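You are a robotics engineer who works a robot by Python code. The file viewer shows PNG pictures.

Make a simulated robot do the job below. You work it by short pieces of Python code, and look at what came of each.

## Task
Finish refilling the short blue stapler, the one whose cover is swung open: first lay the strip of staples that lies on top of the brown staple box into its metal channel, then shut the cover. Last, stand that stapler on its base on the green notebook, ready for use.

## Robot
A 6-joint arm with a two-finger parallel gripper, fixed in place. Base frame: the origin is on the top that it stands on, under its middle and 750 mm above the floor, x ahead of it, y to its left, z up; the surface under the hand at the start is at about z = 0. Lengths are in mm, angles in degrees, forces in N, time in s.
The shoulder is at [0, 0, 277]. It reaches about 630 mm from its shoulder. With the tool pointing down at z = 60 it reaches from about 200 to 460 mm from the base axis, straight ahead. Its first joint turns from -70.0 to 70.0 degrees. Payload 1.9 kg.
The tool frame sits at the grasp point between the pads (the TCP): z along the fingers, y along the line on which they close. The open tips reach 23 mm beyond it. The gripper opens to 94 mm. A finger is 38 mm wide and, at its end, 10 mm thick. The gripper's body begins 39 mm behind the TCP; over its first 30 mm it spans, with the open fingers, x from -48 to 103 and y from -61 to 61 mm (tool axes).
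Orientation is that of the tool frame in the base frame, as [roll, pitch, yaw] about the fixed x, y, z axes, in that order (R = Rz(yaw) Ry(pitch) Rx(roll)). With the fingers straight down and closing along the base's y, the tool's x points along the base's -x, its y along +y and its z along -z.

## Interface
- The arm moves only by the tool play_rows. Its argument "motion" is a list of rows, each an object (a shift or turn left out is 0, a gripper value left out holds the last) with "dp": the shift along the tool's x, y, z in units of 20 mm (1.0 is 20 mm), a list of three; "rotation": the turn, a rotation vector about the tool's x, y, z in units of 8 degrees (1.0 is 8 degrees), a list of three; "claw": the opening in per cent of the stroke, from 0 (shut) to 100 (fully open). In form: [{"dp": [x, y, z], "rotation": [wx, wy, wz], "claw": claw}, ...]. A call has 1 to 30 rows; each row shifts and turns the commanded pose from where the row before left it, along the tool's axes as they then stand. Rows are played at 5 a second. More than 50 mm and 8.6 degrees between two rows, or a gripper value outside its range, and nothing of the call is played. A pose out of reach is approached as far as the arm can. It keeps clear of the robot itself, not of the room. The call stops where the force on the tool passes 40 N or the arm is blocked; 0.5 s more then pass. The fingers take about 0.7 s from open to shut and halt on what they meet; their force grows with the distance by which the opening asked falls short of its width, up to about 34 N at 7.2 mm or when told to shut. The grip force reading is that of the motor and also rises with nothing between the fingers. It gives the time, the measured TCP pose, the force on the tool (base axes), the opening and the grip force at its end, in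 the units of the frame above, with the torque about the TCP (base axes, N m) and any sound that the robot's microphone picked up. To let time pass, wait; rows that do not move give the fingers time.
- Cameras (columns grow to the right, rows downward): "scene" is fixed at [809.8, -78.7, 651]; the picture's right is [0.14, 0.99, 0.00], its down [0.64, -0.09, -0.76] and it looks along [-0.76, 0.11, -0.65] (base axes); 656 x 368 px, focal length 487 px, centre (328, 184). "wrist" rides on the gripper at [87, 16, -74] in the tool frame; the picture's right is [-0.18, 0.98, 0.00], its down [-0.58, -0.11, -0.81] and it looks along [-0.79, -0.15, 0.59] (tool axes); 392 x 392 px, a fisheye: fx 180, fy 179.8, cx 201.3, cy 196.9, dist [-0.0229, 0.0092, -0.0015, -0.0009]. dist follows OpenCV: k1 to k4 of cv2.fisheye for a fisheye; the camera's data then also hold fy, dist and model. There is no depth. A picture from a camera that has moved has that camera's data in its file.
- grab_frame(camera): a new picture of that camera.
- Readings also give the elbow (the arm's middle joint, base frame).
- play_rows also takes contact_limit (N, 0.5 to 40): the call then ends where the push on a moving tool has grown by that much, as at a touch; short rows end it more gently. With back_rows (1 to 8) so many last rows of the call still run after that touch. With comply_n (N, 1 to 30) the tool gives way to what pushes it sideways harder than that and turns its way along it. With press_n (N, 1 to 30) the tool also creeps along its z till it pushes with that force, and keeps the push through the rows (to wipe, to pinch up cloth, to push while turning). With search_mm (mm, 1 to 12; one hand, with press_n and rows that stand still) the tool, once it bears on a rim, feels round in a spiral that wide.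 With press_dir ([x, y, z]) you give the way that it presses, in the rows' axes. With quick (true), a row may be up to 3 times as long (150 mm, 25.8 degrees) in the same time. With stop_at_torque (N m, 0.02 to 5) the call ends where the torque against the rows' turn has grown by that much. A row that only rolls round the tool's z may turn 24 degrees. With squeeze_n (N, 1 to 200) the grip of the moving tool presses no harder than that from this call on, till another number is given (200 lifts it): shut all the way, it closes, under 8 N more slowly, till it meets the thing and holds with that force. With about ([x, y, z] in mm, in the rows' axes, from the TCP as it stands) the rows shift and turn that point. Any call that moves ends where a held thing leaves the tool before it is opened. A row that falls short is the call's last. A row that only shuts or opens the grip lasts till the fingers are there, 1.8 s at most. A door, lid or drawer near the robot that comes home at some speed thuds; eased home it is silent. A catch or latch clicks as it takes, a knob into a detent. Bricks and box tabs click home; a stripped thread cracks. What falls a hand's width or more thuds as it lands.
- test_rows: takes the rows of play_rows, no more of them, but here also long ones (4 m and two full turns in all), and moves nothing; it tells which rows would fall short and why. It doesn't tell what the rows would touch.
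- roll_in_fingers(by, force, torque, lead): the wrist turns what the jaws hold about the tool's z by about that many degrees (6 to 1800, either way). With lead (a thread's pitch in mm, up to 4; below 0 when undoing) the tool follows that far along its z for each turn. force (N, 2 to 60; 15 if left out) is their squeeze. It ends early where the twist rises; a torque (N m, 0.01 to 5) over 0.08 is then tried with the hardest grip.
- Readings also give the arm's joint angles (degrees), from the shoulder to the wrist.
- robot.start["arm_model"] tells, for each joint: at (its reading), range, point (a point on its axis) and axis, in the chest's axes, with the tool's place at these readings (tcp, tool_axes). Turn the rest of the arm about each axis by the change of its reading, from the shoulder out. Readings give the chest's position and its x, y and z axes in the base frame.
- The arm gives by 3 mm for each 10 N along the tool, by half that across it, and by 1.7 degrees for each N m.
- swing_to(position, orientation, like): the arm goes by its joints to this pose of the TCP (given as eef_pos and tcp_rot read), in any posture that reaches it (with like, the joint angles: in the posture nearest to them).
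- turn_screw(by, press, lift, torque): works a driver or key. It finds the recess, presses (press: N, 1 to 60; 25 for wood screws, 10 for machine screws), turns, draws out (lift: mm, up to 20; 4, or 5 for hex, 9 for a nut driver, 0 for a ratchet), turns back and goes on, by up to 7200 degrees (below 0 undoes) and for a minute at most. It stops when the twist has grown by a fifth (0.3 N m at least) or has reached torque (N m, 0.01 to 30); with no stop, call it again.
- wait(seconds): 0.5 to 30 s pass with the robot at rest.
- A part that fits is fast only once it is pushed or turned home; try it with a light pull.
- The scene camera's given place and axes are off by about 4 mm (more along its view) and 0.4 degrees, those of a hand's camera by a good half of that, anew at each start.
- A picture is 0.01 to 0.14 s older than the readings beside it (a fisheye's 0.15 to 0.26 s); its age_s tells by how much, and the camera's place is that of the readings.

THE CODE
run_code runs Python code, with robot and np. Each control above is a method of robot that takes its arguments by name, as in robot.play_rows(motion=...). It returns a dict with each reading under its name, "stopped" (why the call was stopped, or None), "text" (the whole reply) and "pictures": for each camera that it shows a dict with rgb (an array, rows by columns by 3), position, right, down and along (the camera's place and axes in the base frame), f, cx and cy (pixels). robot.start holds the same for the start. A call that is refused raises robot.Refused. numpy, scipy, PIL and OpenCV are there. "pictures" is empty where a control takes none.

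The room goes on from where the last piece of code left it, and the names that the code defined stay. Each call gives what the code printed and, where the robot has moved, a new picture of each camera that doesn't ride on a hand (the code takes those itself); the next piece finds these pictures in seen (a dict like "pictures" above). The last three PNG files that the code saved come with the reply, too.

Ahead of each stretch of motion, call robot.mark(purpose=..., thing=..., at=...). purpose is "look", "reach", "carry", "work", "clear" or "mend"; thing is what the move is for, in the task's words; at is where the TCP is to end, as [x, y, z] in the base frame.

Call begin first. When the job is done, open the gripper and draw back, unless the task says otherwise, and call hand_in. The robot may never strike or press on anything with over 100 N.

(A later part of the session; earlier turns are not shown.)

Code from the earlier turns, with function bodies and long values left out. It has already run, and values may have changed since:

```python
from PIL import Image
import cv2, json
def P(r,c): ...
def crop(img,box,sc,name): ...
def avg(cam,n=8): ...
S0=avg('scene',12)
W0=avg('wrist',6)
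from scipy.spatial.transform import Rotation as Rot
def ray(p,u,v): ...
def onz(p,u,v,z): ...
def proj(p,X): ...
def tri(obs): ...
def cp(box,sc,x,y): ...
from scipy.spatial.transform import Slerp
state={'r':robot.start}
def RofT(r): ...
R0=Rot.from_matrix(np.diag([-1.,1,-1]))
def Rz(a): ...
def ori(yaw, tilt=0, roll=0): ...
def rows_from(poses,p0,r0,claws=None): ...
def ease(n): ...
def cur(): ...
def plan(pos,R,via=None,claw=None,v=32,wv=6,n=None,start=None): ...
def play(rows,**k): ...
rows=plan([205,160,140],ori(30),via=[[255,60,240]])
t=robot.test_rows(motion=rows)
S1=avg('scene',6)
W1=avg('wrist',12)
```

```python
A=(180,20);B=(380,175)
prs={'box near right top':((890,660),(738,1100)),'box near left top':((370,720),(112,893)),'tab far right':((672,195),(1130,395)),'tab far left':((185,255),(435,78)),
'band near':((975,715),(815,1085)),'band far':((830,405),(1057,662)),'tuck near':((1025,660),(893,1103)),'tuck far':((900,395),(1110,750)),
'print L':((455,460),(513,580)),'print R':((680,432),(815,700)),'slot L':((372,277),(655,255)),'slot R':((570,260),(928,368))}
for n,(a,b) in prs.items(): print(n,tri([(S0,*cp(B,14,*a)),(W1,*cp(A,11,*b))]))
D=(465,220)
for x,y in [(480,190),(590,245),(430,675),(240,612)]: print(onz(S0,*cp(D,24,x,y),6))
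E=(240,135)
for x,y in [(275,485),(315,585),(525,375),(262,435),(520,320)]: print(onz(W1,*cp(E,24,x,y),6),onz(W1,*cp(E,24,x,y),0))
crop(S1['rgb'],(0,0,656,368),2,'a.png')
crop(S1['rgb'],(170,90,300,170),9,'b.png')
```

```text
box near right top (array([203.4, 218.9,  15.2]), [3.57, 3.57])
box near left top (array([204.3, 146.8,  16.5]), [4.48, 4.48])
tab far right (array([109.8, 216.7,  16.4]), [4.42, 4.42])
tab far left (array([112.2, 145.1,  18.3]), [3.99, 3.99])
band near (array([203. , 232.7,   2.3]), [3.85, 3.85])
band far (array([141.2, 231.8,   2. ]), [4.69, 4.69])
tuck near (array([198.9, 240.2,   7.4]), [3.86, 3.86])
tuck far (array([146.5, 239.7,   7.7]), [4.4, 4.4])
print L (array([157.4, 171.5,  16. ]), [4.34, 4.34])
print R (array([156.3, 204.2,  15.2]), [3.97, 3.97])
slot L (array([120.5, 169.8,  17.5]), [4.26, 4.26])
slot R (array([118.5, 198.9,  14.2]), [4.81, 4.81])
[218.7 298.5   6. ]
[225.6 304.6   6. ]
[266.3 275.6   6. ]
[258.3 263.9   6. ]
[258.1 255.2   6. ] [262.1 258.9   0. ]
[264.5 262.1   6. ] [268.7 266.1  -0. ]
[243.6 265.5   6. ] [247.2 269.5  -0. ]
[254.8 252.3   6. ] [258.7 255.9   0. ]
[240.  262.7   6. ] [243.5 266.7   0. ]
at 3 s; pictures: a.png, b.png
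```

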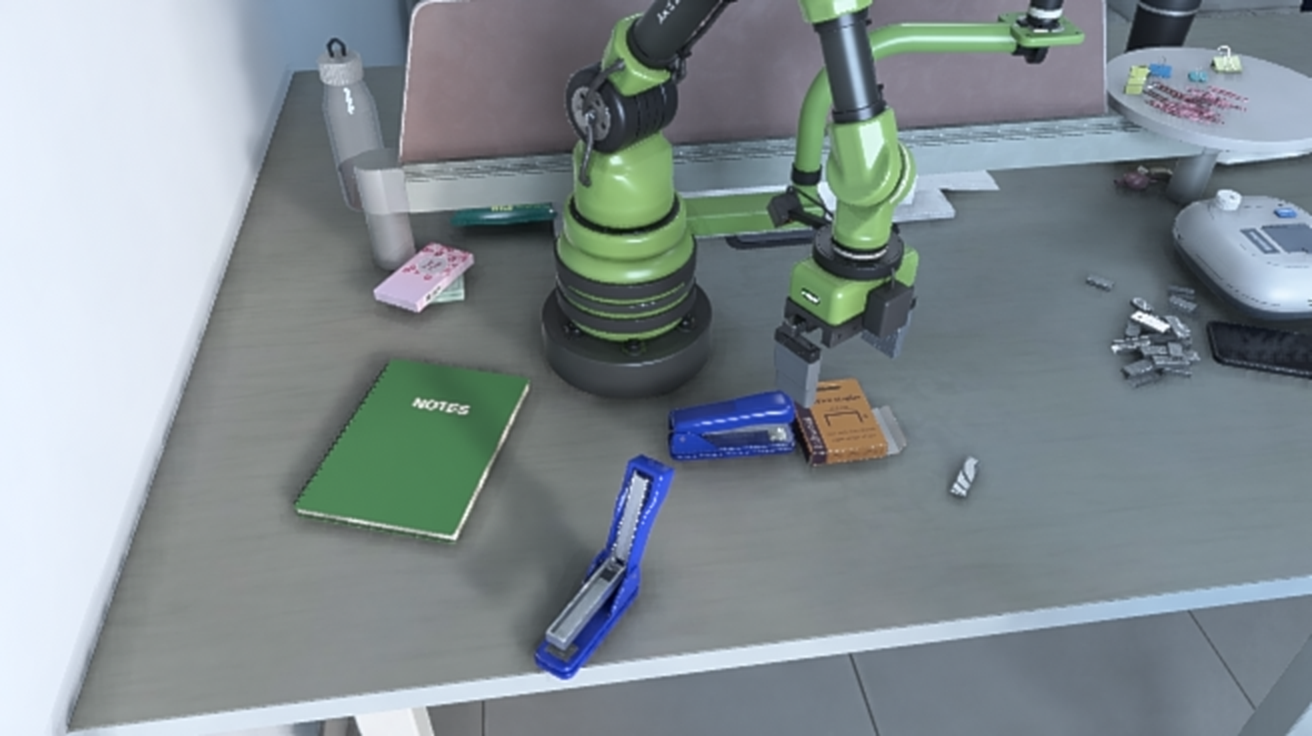

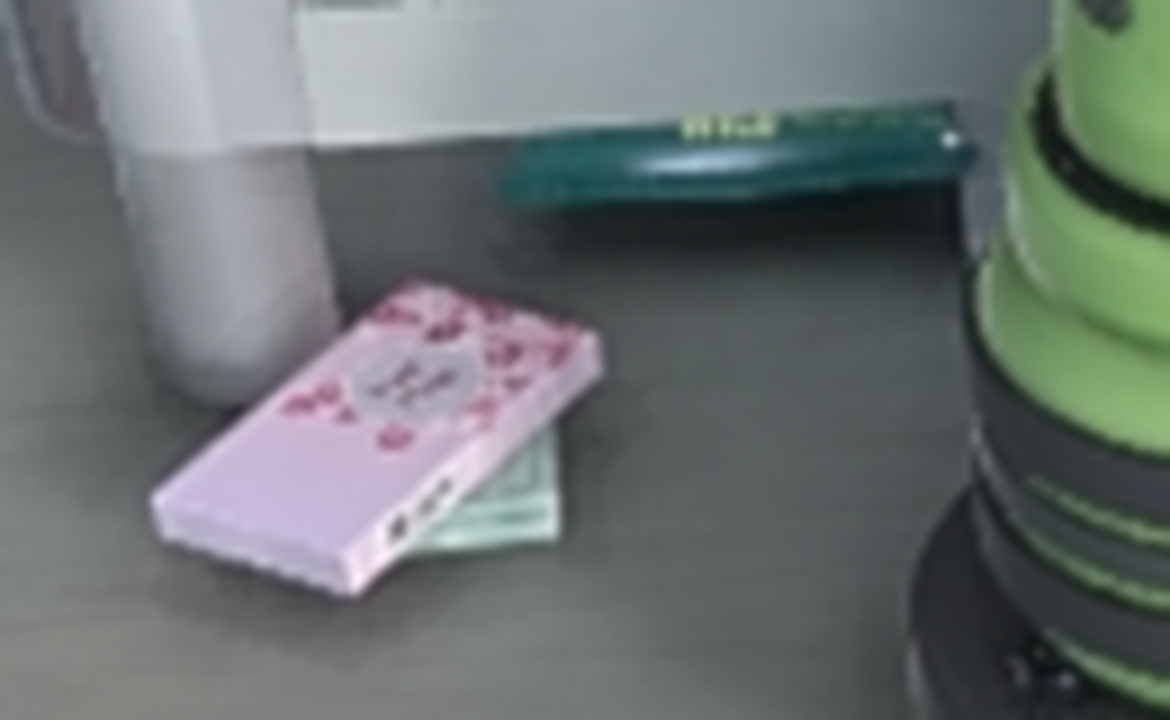

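```python
from scipy.optimize import least_squares
am=robot.start['arm_model'];q0=np.array(am['at']);rng=np.array(am['range']);pt=np.array(am['point']);ax=np.array(am['axis'])
ACT=[0,1,3,4,5,6]
def fk(q):
    R=Rot.identity();t=np.zeros(3)
    for i in ACT:
        r=Rot.from_rotvec(np.radians(q[i]-q0[i])*ax[i]/np.linalg.norm(ax[i]));tt=pt[i]-r.apply(pt[i])
        t=R.apply(tt)+t;R=R*r
    return R.apply(am['tcp'])+t+[0,0,277],R*Rot.from_matrix(np.array(am['tool_axes']).T)
def ik(p,R,qs):
    def f(x):
        q=np.zeros(7);q[ACT]=x;a,b=fk(q);return np.r_[a-p,200*(b*R.inv()).as_rotvec()]
    s=least_squares(f,np.array(qs,float)[ACT]);q=np.zeros(7);q[ACT]=s.x;return q,np.linalg.norm(s.fun)
qn=state['r']['joint angles'];print(fk(qn)[0])
for yaw in (-38,142):
    q=qn
    for p,y in [([225,220,110],(30+yaw)/2),([242,280,26],yaw),([300,150,120],yaw),([353,-77,120],yaw),([353,-77,55],yaw),([260,5,110],yaw),([320,-50,150],yaw),([375,-95,75],yaw),([345,-70,28],yaw),([128,-206,40],yaw-45)]:
        q,e=ik(np.array(p,float),ori(y),q);print(yaw,p,q,round(e,2))
crop(W1['rgb'],(20,120,90,195),14,'a.png')
crop(W1['rgb'],(75,30,205,105),10,'b.png')
crop(S1['rgb'],(325,185,410,240),14,'c.png')
```

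```text
[204.1 158.8 138.2]
-38 [225, 220, 110] [-44.3  44.4   0.  107.4  -8.3  32.6  40. ] 0.0
-38 [242, 280, 26] [-49.1  67.    0.   82.6  -9.   35.2  78.1] 0.0
-38 [300, 150, 120] [-26.5  45.5   0.  100.  -10.3  40.   54.2] 0.0
-38 [353, -77, 120] [ 12.3  49.6   0.   90.1 -12.2  46.9  13.4] 0.0
-38 [353, -77, 55] [12.3 60.5  0.  88.5 -9.2 36.  16.5] 0.0
-38 [260, 5, 110] [ -1.1  38.3   0.  125.1  -4.8  19.2  34.3] 0.0
-38 [320, -50, 150] [  8.9  38.9   0.  103.3 -11.4  43.9  17.7] 0.0
-38 [375, -95, 75] [ 14.2  61.1   0.   78.6 -12.3  47.   11.5] 0.0
-38 [345, -70, 28] [11.5 64.3  0.  90.1 -7.5 29.7 19. ] 0.0
-38 [128, -206, 40] [ 58.2  53.7   0.  127.4   0.4  -1.3  25.1] 0.0
142 [225, 220, 110] [-44.4  44.4   0.  107.4  -8.3  32.6 -50. ] 0.0
142 [242, 280, 26] [ -49.2   67.     0.    82.6   -9.    35.2 -101.9] 0.0
142 [300, 150, 120] [ -26.6   45.5    0.   100.1  -10.3   40.  -125.7] 0.0
142 [353, -77, 120] [  12.3   49.5    0.    90.2  -12.2   46.9 -166.5] 0.0
142 [353, -77, 55] [  12.3   60.4    0.    88.5   -9.2   36.  -163.5] 0.0
142 [260, 5, 110] [  -1.1   38.3    0.   125.1   -4.8   19.2 -145.7] 0.0
142 [320, -50, 150] [   8.9   38.9    0.   103.4  -11.4   43.8 -162.3] 0.0
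142 [375, -95, 75] [  14.2   61.     0.    78.6  -12.3   46.9 -168.5] 0.0
142 [345, -70, 28] [  11.5   64.3    0.    90.2   -7.5   29.6 -161. ] 0.0
142 [128, -206, 40] [  58.1   53.7    0.   127.4    0.4   -1.3 -154.9] 0.0
at 3 s; pictures: a.png, b.png, c.png
```

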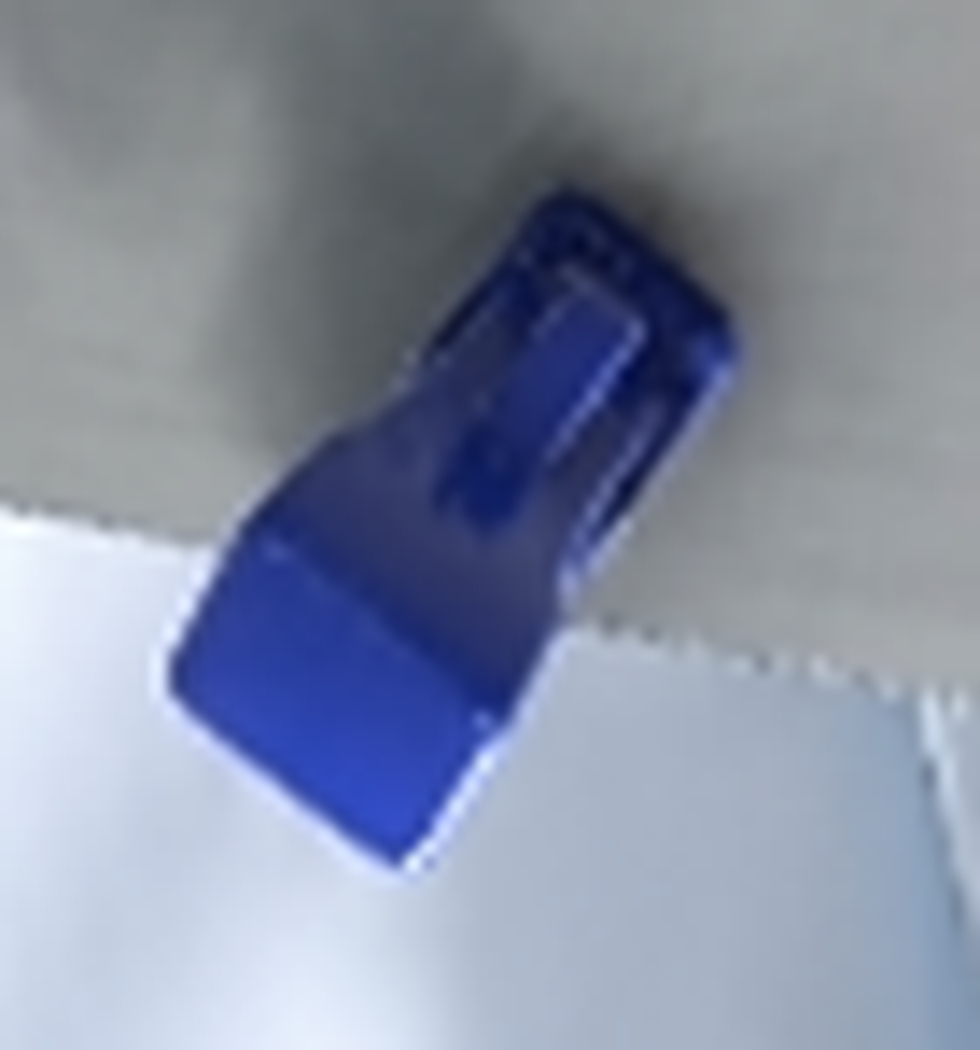

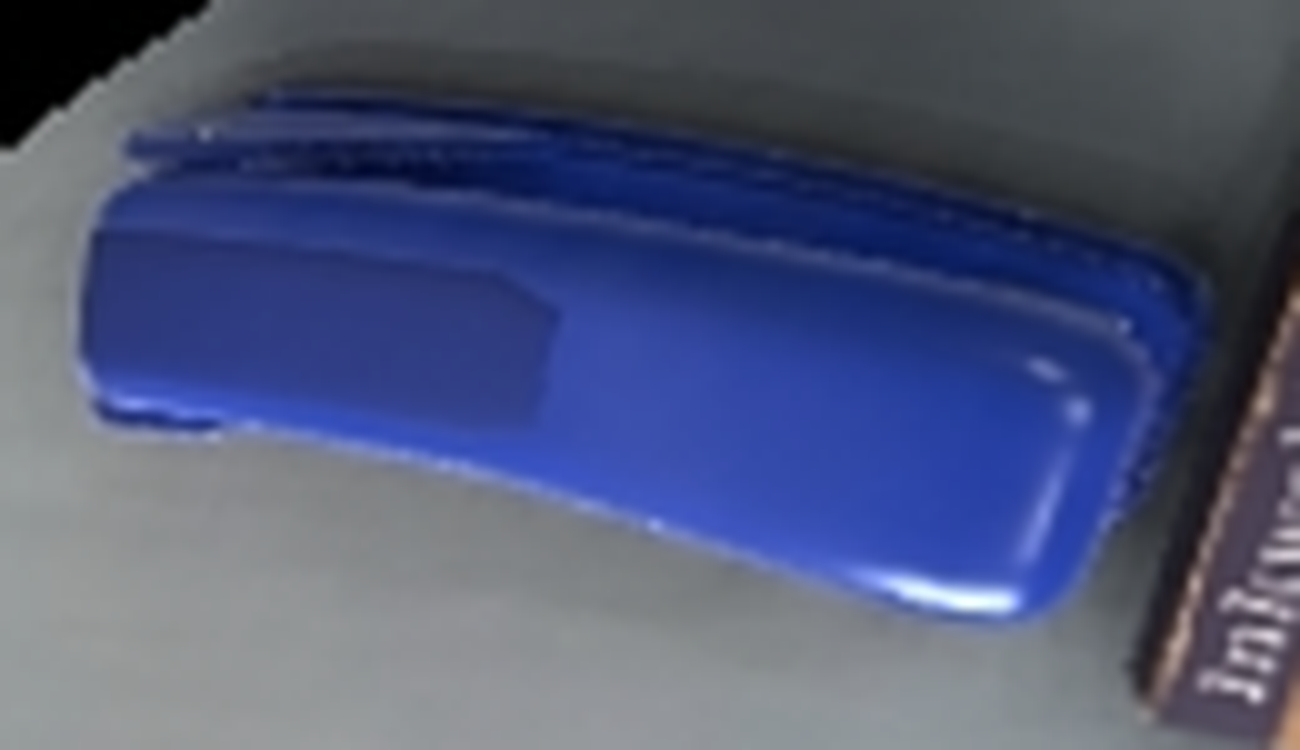

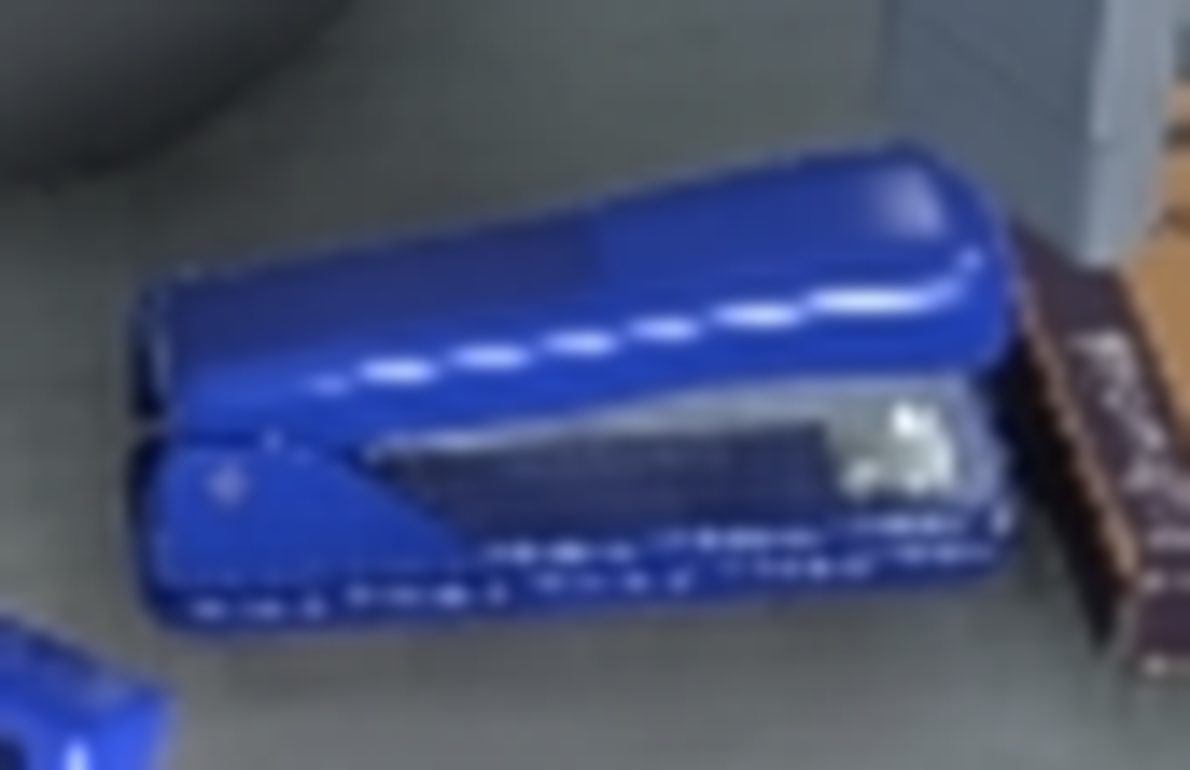

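```python
C=(255,220);F=(200,80);G=(20,120)
def adj(p,x):
    q=dict(p);M=np.array([p['right'],p['down'],p['along']]).T
    q['position']=np.array(p['position'])+M@x[:3];M2=M@Rot.from_rotvec(np.radians(x[3:6])).as_matrix()
    q['right'],q['down'],q['along']=M2.T;return q
cams={'S':S0,'W0':W0,'W1':W1}
obs={}
for n,(a,b) in prs.items(): obs[n]=[('S',*cp(B,14,*a)),('W1',*cp(A,11,*b))]
obs['ch front R']=[('S',*cp(C,10,268,1008)),('W0',*cp(F,14,283,812))]
obs['ch front L']=[('S',*cp(C,10,185,968)),('W0',*cp(F,14,196,768))]
obs['push L']=[('S',*cp(C,10,447,680)),('W0',*cp(F,14,474,428))]
obs['push R']=[('S',*cp(C,10,503,710)),('W0',*cp(F,14,532,468))]
obs['cov in L']=[('S',*cp(C,10,592,108)),('W0',*cp(F,14,850,312)),('W1',*cp(G,14,400,868))]
obs['cov in R']=[('S',*cp(C,10,760,185)),('W0',*cp(F,14,1035,432)),('W1',*cp(G,14,168,680))]
obs['cov out L']=[('S',*cp(C,10,660,70)),('W0',*cp(F,14,915,122)),('W1',*cp(G,14,505,728))]
obs['cov out R']=[('S',*cp(C,10,825,150)),('W0',*cp(F,14,1115,285)),('W1',*cp(G,14,255,525))]
obs['nb3']=[('S',227.5,268),('W0',490/3-.5,248/3-.5)]
obs['nb4']=[('S',148,254),('W0',277/3-.5,252/3-.5)]
obs['desk corner']=[('S',33.5,364),('W0',272/3-.5,474/3-.5)]
for n,o in obs.items(): print(n,tri([(cams[c],u,v) for c,u,v in o]))
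crop(W0['rgb'],(30,0,190,170),7,'a.png')
crop(S0['rgb'],(20,170,280,368),5,'b.png')
```

```text
box near right top (array([203.4, 218.9,  15.2]), [3.57, 3.57])
box near left top (array([204.3, 146.8,  16.5]), [4.48, 4.48])
tab far right (array([109.8, 216.7,  16.4]), [4.42, 4.42])
tab far left (array([112.2, 145.1,  18.3]), [3.99, 3.99])
band near (array([203. , 232.7,   2.3]), [3.85, 3.85])
band far (array([141.2, 231.8,   2. ]), [4.69, 4.69])
tuck near (array([198.9, 240.2,   7.4]), [3.86, 3.86])
tuck far (array([146.5, 239.7,   7.7]), [4.4, 4.4])
print L (array([157.4, 171.5,  16. ]), [4.34, 4.34])
print R (array([156.3, 204.2,  15.2]), [3.97, 3.97])
slot L (array([120.5, 169.8,  17.5]), [4.26, 4.26])
slot R (array([118.5, 198.9,  14.2]), [4.81, 4.81])
ch front R (array([383.5, -93.3,  30.9]), [5.25, 5.25])
ch front L (array([ 374.1, -104.9,   30.2]), [5.1, 5.1])
push L (array([325. , -60.4,  27.4]), [4.55, 4.55])
push R (array([332.3, -52.6,  27.4]), [4.94, 4.94])
cov in L (array([284.4, -22.3, 101.8]), [7.63, 11.39, 16.1])
cov in R (array([284.3, -14.1, 102.8]), [15.59, 6.77, 18.84])
cov out L (array([268.6, -10.2,  93.2]), [7.11, 14.42, 18.49])
cov out R (array([271.1,  -2.3,  95. ]), [16.03, 6.28, 18.94])
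nb3 (array([ 249.8, -177.3,    8. ]), [5.48, 5.48])
nb4 (array([ 198.6, -314. ,   10.4]), [5.08, 5.08])
desk corner (array([ 382.2, -450.7,   -2.3]), [2.3, 2.3])
at 3 s; pictures: a.png, b.png
```

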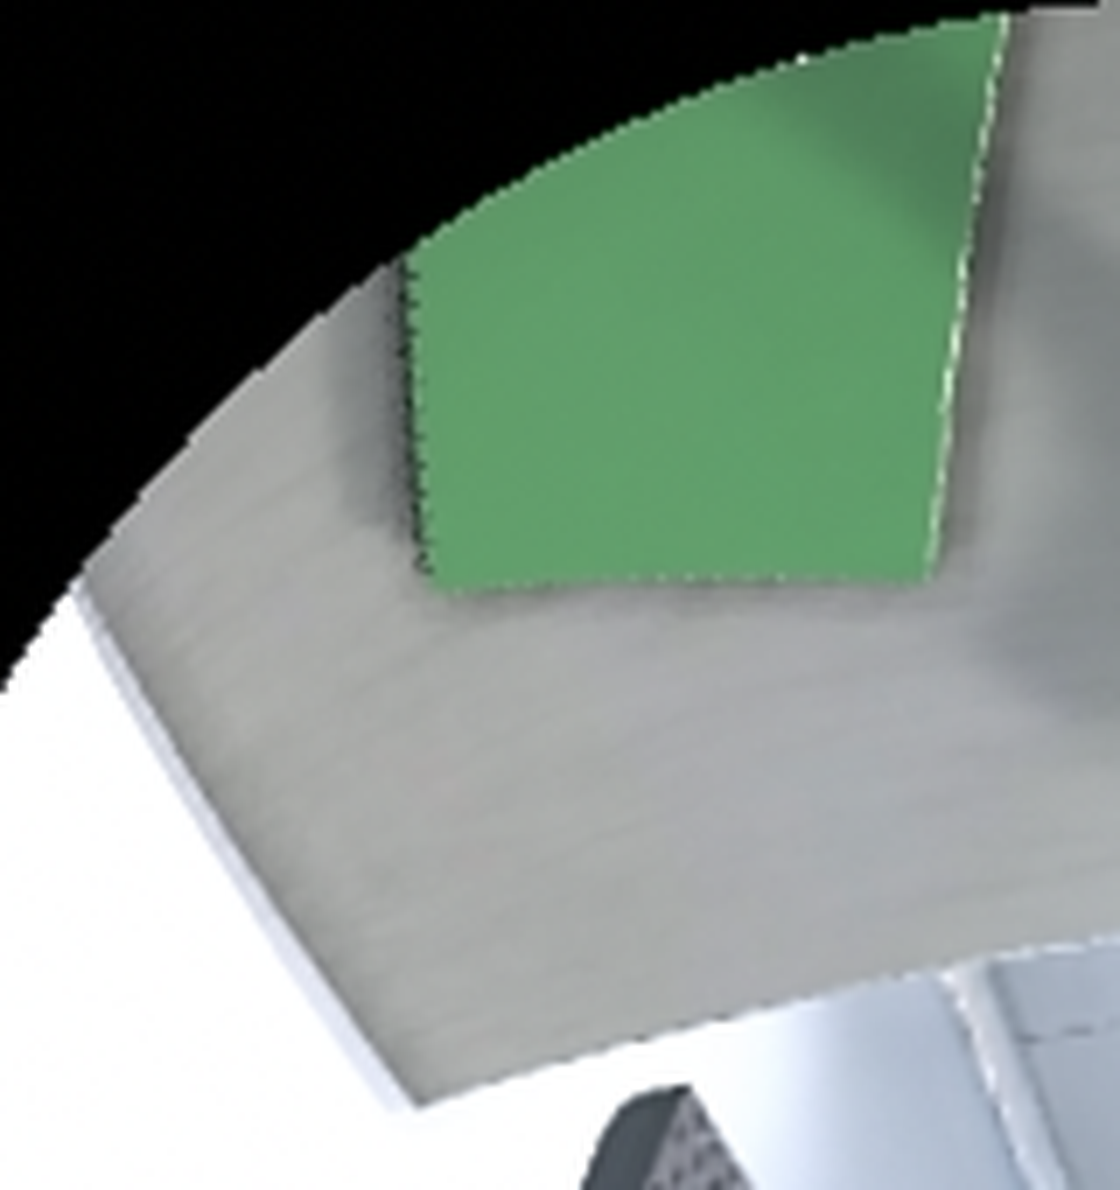

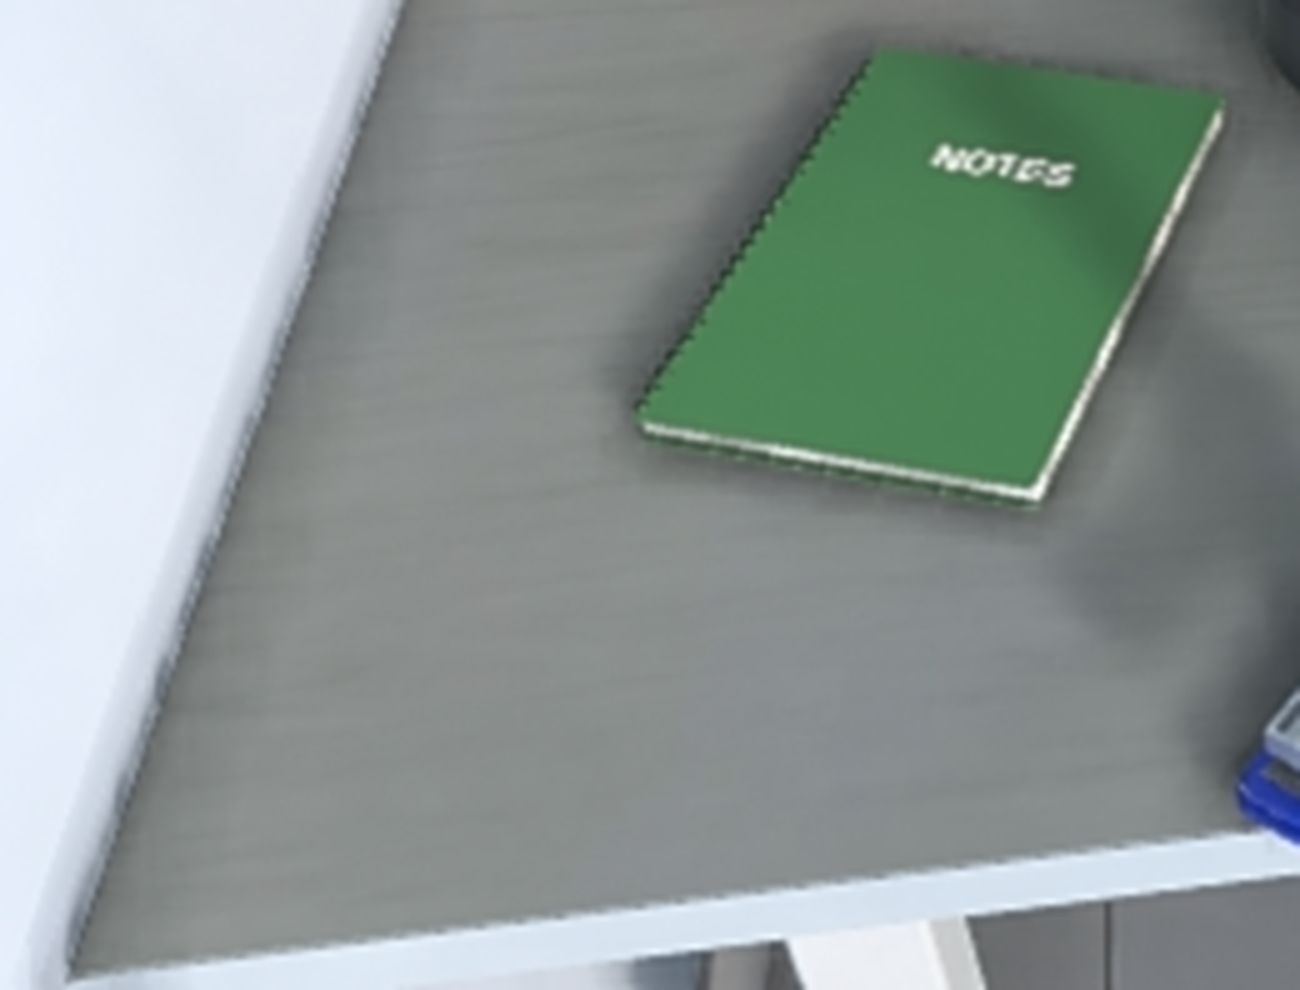

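```python
obs['cov in L'][2]=('W1',*cp(G,14,168,680));obs['cov in R'][2]=('W1',*cp(G,14,400,868))
obs['cov out L'][2]=('W1',*cp(G,14,255,525));obs['cov out R'][2]=('W1',*cp(G,14,505,728))
obs['nb3']=[('S',*cp((20,170),5,1035,487)),('W0',*cp((30,0),7,936,582))]
obs['nb4']=[('S',*cp((20,170),5,636,418)),('W0',*cp((30,0),7,428,592))]
obs['desk corner']=[('S',*cp((20,170),5,68,978)),('W0',*cp((30,0),7,418,1107))]
zknown={'desk corner':(0,1.0),'band near':(1,1.),'band far':(1,1.)}
def bundle(extra=None,verbose=True):
    names=list(obs);X0=np.array([tri([(cams[c],u,v) for c,u,v in obs[n]])[0] for n in names])
    def f(x):
        cc={k:adj(p,x[:6] if k[0]=='S' else x[6:12]) for k,p in cams.items()};X=x[12:].reshape(-1,3);r=[]
        for n,Y in zip(names,X):
            for c,u,v in obs[n]: r+=list((proj(cc[c],Y)[0]-[u,v])/0.6)
            if n in zknown: r.append((Y[2]-zknown[n][0])/zknown[n][1])
        r+=list(x[:6]/[3,3,5,.35,.35,.35])+list(x[6:12]/[1.7,1.7,2.5,.22,.22,.22])
        if extra: r+=list(extra(x))
        return np.array(r)
    s=least_squares(f,np.r_[np.zeros(12),X0.ravel()],loss='soft_l1')
    pts=dict(zip(names,s.x[12:].reshape(-1,3)))
    if verbose:
        print(np.round(s.x[:6],2).tolist(),np.round(s.x[6:12],2).tolist(),np.sqrt(np.mean(s.fun**2)))
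        for n in names: print(n,pts[n])
    return s.x[:6],s.x[6:12],pts
xs,xw,pts=bundle()
Sa=adj(S0,xs)
for x,y in [(480,190),(590,245),(430,675),(240,612)]: print(onz(Sa,*cp(D,24,x,y),6))
for x,y in [(275,485),(315,585),(525,375)]: print(onz(adj(W1,xw),*cp(E,24,x,y),6))
a=(pts['ch front R']+pts['ch front L'])/2
for b in [(pts['push R']+pts['push L'])/2,(pts['cov in L']+pts['cov in R'])/2,(pts['cov out L']+pts['cov out R'])/2]:
    d=a-b;print(b,np.degrees(np.arctan2(d[1],d[0])),np.linalg.norm(d[:2]))
```

```text
[-2.45, -0.29, 0.18, 0.02, -0.16, 0.27] [3.82, -0.19, -1.62, -0.06, 0.06, 0.09] 0.5446391816365611
box near right top [200.8 218.9  14.5]
box near left top [201.8 146.3  14.4]
tab far right [107.1 216.3  15.7]
tab far left [108.3 145.1  14.7]
band near [200.3 232.6   1.2]
band far [138.5 231.3   1.1]
tuck near [196.3 239.8   6.9]
tuck far [143.9 239.1   7.3]
print L [154.5 171.4  14. ]
print R [153.6 204.1  14.2]
slot L [117.1 169.7  15. ]
slot R [115.5 198.5  12.7]
ch front R [382.9 -93.5  32.6]
ch front L [ 373.5 -105.2   31.7]
push L [324.4 -60.9  29.4]
push R [331.5 -53.1  29.4]
cov in L [274.1 -29.2 102.2]
cov in R [293.   -7.  101.7]
cov out L [259.3 -17.7  94. ]
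cov out R [279.8   5.4  93.6]
nb3 [ 249.6 -177.8   11.6]
nb4 [ 197.3 -317.3   11.6]
desk corner [ 383.2 -453.9   -0.5]
[218.8 292.6   6. ]
[225.7 298.7   6. ]
[266.2 269.7   6. ]
[258.1 258.2   6. ]
[256.3 259.4   6. ]
[262.7 266.4   6. ]
[241.8 269.8   6. ]
[328.  -57.   29.4] -40.146483734848864 65.71606181297408
[283.6 -18.1 101.9] -40.65038605350828 124.72616555794377
[269.5  -6.2  93.8] -40.61399446839222 143.12801843491943
at 3 s; pictures: none, as the robot has not moved
```

```python
def toolcam(p,r):
    R=RofT(r).inv();q=dict(p);q['position']=R.apply(np.array(p['position'])-r['eef_pos'])
    for k in('right','down','along'):q[k]=R.apply(p[k])
    return q
WT=toolcam(W1,state['r']);print(WT['position'],np.round([WT[k] for k in('right','down','along')],3).tolist())
def draw(p,box,sc,lines,name,pts_=None):
    im=Image.fromarray(p['rgb']).crop(box);im=np.array(im.resize((im.width*sc,im.height*sc),Image.BICUBIC))
    for L,col in lines:
        L=np.array(L,float);Q=np.concatenate([np.linspace(a,b,12) for a,b in zip(L[:-1],L[1:])]) if len(L)>1 else L
        uv=(proj(p,Q)-box[:2]+.5)*sc
        if len(L)>1: cv2.polylines(im,[np.round(uv*16).astype(np.int32)],False,col,1,cv2.LINE_AA,4)
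        else: cv2.circle(im,tuple(int(x) for x in uv[0]),3,col,1)
    Image.fromarray(im).save(name)
def pads(w): return [([[19,s*w/2,-15],[19,s*w/2,23],[-19,s*w/2,23],[-19,s*w/2,-15]],(255,0,0)) for s in(-1,1)]
draw(adj(WT,xw),(90,140,170,235),12,pads(94),'a.png')
draw(adj(WT,xw),(240,120,320,215),12,pads(94),'b.png')
```

```text
[ 87.7  15.  -73.1] [[-0.185, 0.983, -0.0], [-0.58, -0.109, -0.807], [-0.793, -0.149, 0.59]]
at 3 s; pictures: a.png, b.png
```

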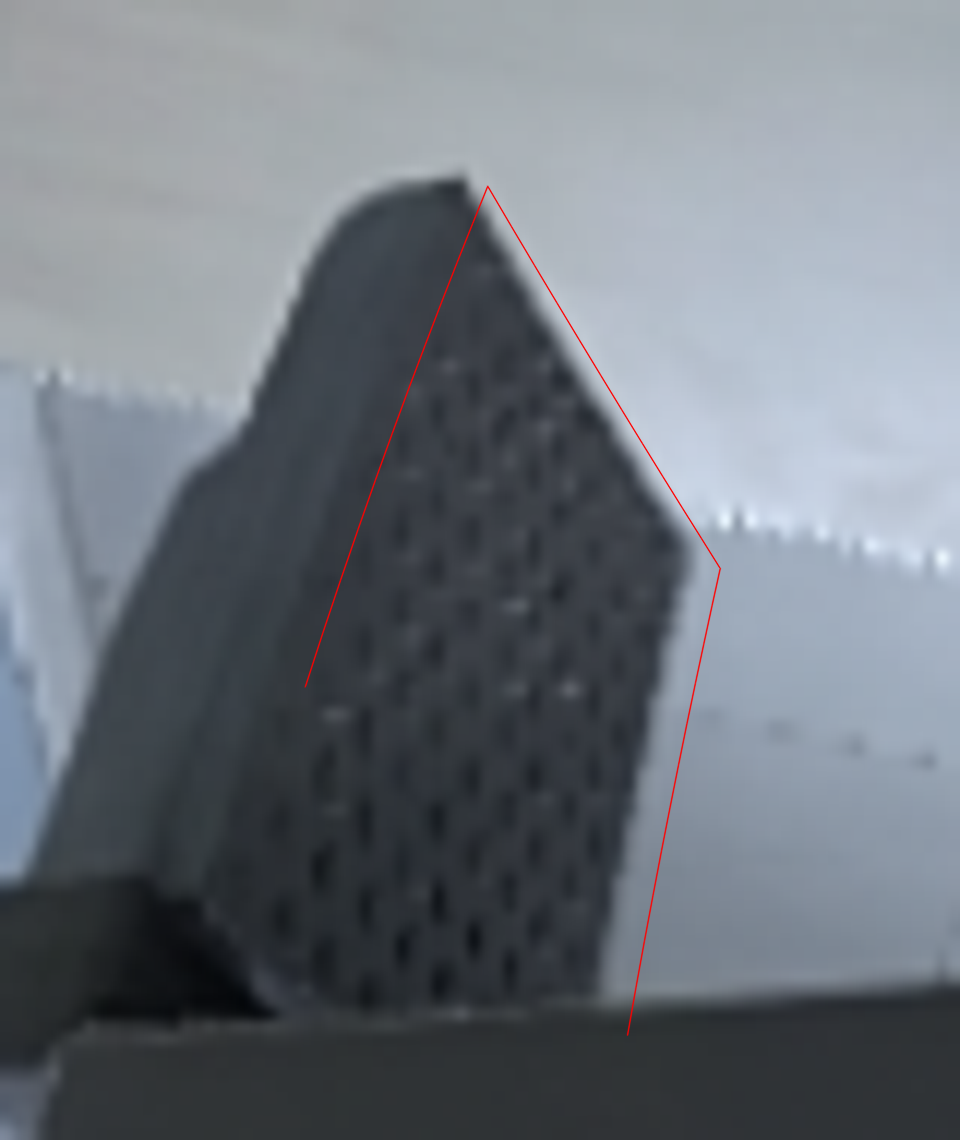

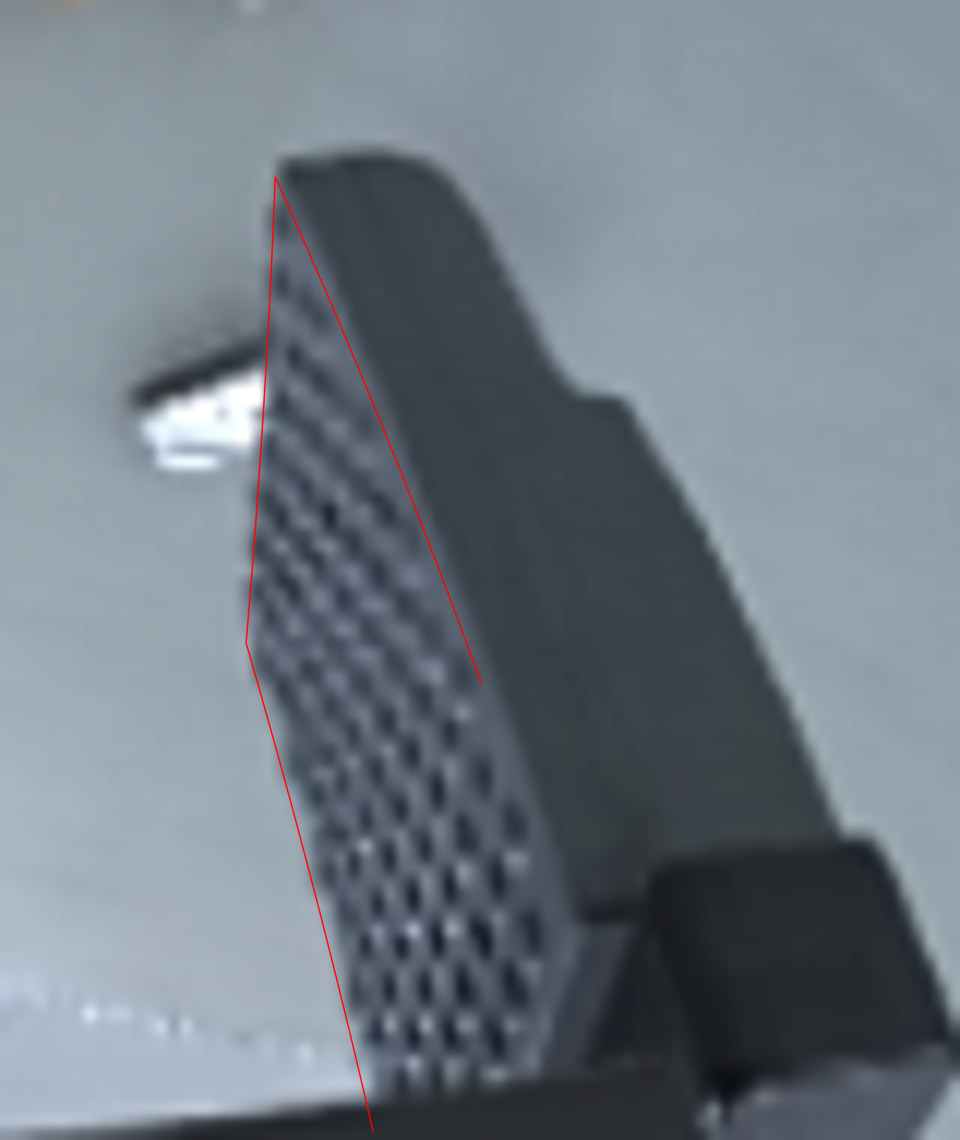

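```python
log={'W0':robot.start,'W1':state['r']}
rows=plan([241,280,58],ori(142),via=[[238,268,135]],claw=36)
t=robot.test_rows(motion=rows);print(len(rows),t['text'])
assert 'every row' in t['text']
robot.mark(purpose='reach',thing='strip of staples',at=[241,280,58])
play(rows)
W2=avg('wrist',10);S2=avg('scene',6);log['W2']=state['r']
print(fk(state['r']['joint angles'])[0],toolcam(W2,state['r'])['position'])
crop(W2['rgb'],(0,0,392,392),3,'a.png')
crop(W2['rgb'],(150,90,260,200),11,'b.png')
```

```text
19 every row is in reach
clock: 7.0
eef_pos: [241.5, 281.0, 59.8]
tcp_rot: [179.9, -0.1, -38.2]
force: [-0.2, 0.4, 0.1]
torque: [0.02, 0.02, 0.01]
gripper_width: 34.1
grip_force: 0.1
joint angles: [-49.1, 61.1, 0.0, 84.8, -10.3, 39.6, -102.8]
elbow: [154.5, 179.5, 378.9]
joints allow a turn about the tool's z of: [270.0, -70.0]
chest position: [-0.5, -0.1, 277.0]
chest axes: [[1.0, 0.0, 0.0], [0.0, 1.0, 0.0], [0.0, 0.0, 1.0]]
[243.  280.3  59.3] [ 87.5  17.2 -71.6]
at 7 s; pictures: scene, a.png, b.png
```

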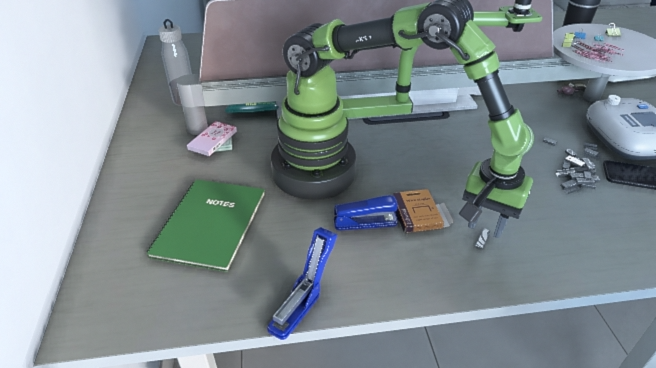

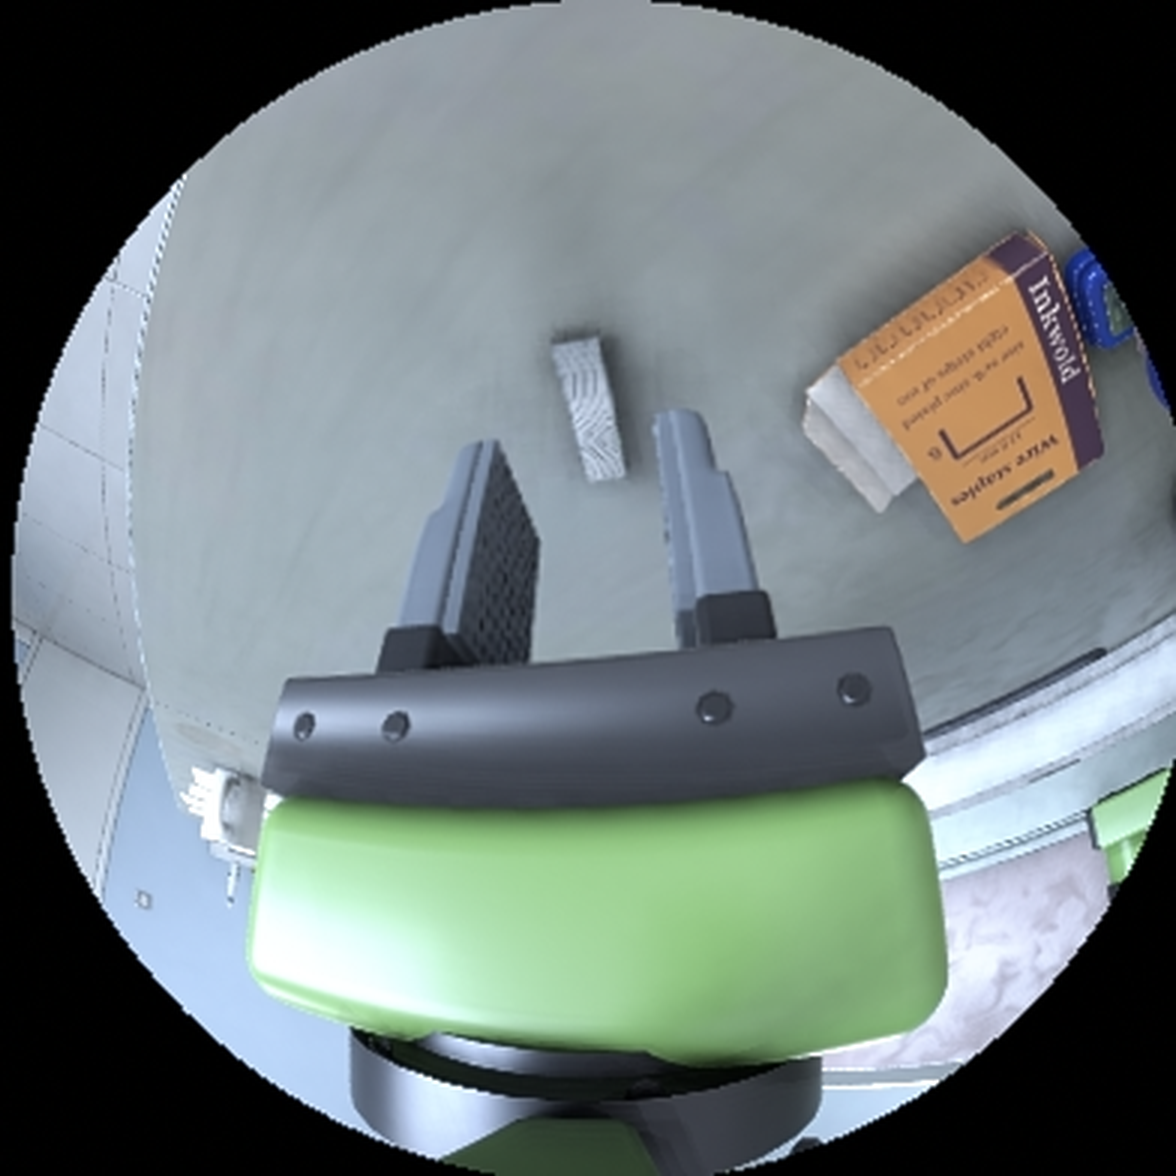

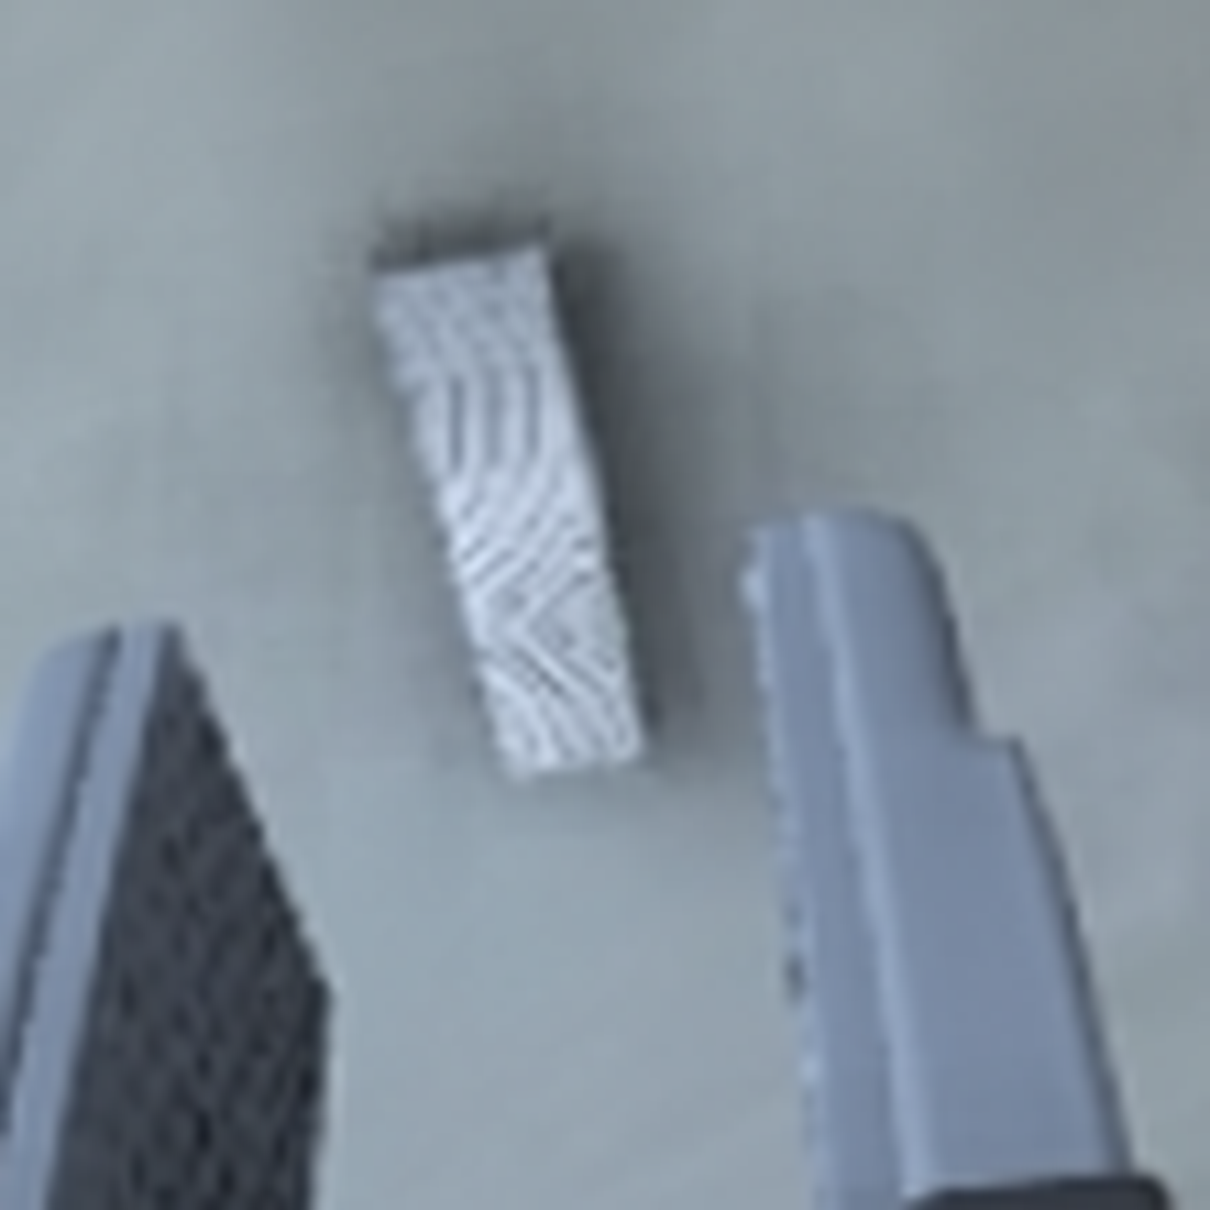

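```python
H=(150,90)
fo=[((19,-1,94),cp((90,140),12,464,177)),((-19,-1,94),cp((90,140),12,689,545)),((19,1,94),cp((240,120),12,279,162)),((-19,1,94),cp((240,120),12,246,630)),
((19,-1,34.1),cp(H,11,178,622)),((-19,-1,34.1),cp(H,11,334,990)),((19,1,34.1),cp(H,11,748,526))]
WN=dict(WT);WN['position']=np.array([87.4,16.1,-72.5])
def ff(x):
    c=adj(WN,x[:6]);r=[]
    for (a,s,w),uv in fo: r+=list((proj(c,[a*(1+x[7]/19),s*(w+x[6])/2,23])[0]-uv)/.4)
    return np.r_[r,x[:3]/2.5,x[3:6]/.22,x[6]/1.5,x[7]/.7]
s=least_squares(ff,np.zeros(8));print(np.round(s.x,2).tolist(),np.round(s.fun,1));CT=adj(WN,s.x[:6]);print(CT['position'])
for zt in (52.8,53.8):
    Q=np.array([onz(CT,*cp(H,11,x,y),zt) for x,y in [(372,278),(543,247),(641,757),(503,780)]]);print(Q,Q.mean(0),np.linalg.norm(Q[0]-Q[1]),np.linalg.norm(Q[2]-Q[3]),np.linalg.norm(Q[1]-Q[2]))
    d=Q[0]+Q[1]-Q[2]-Q[3];print(np.degrees(np.arctan2(d[1],d[0])))
crop(W2['rgb'],(260,70,380,190),10,'a.png')
crop(W2['rgb'],(175,100,220,170),18,'b.png')
crop(S2['rgb'],(450,175,540,255),13,'c.png')
```

```text
[3.72, 1.1, -0.36, -0.08, 0.08, -0.17, 1.0, -0.74] [-0.2 -0.8  0.2  0.2 -0.3  0.4  0.3 -2.   0.1 -0.6  0.2  2.3 -0.   0.6
  1.5  0.4 -0.1 -0.4  0.4 -0.8  0.7 -1.1]
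[ 86.4  19.7 -73.6]
[[ 24.2  -6.1  52.8]
 [ 24.2   6.1  52.8]
 [-25.    5.   52.8]
 [-25.5  -7.1  52.8]] [-0.5 -0.5 52.8] 12.21602309904967 12.069298675641413 49.21245127605982
1.179912315799252
[[ 23.7  -6.3  53.8]
 [ 23.7   6.   53.8]
 [-25.9   4.9  53.8]
 [-26.4  -7.3  53.8]] [-1.2 -0.7 53.8] 12.312668156114883 12.164782946568758 49.60178748828941
1.1799123157992473
at 7 s; pictures: a.png, b.png, c.png
```

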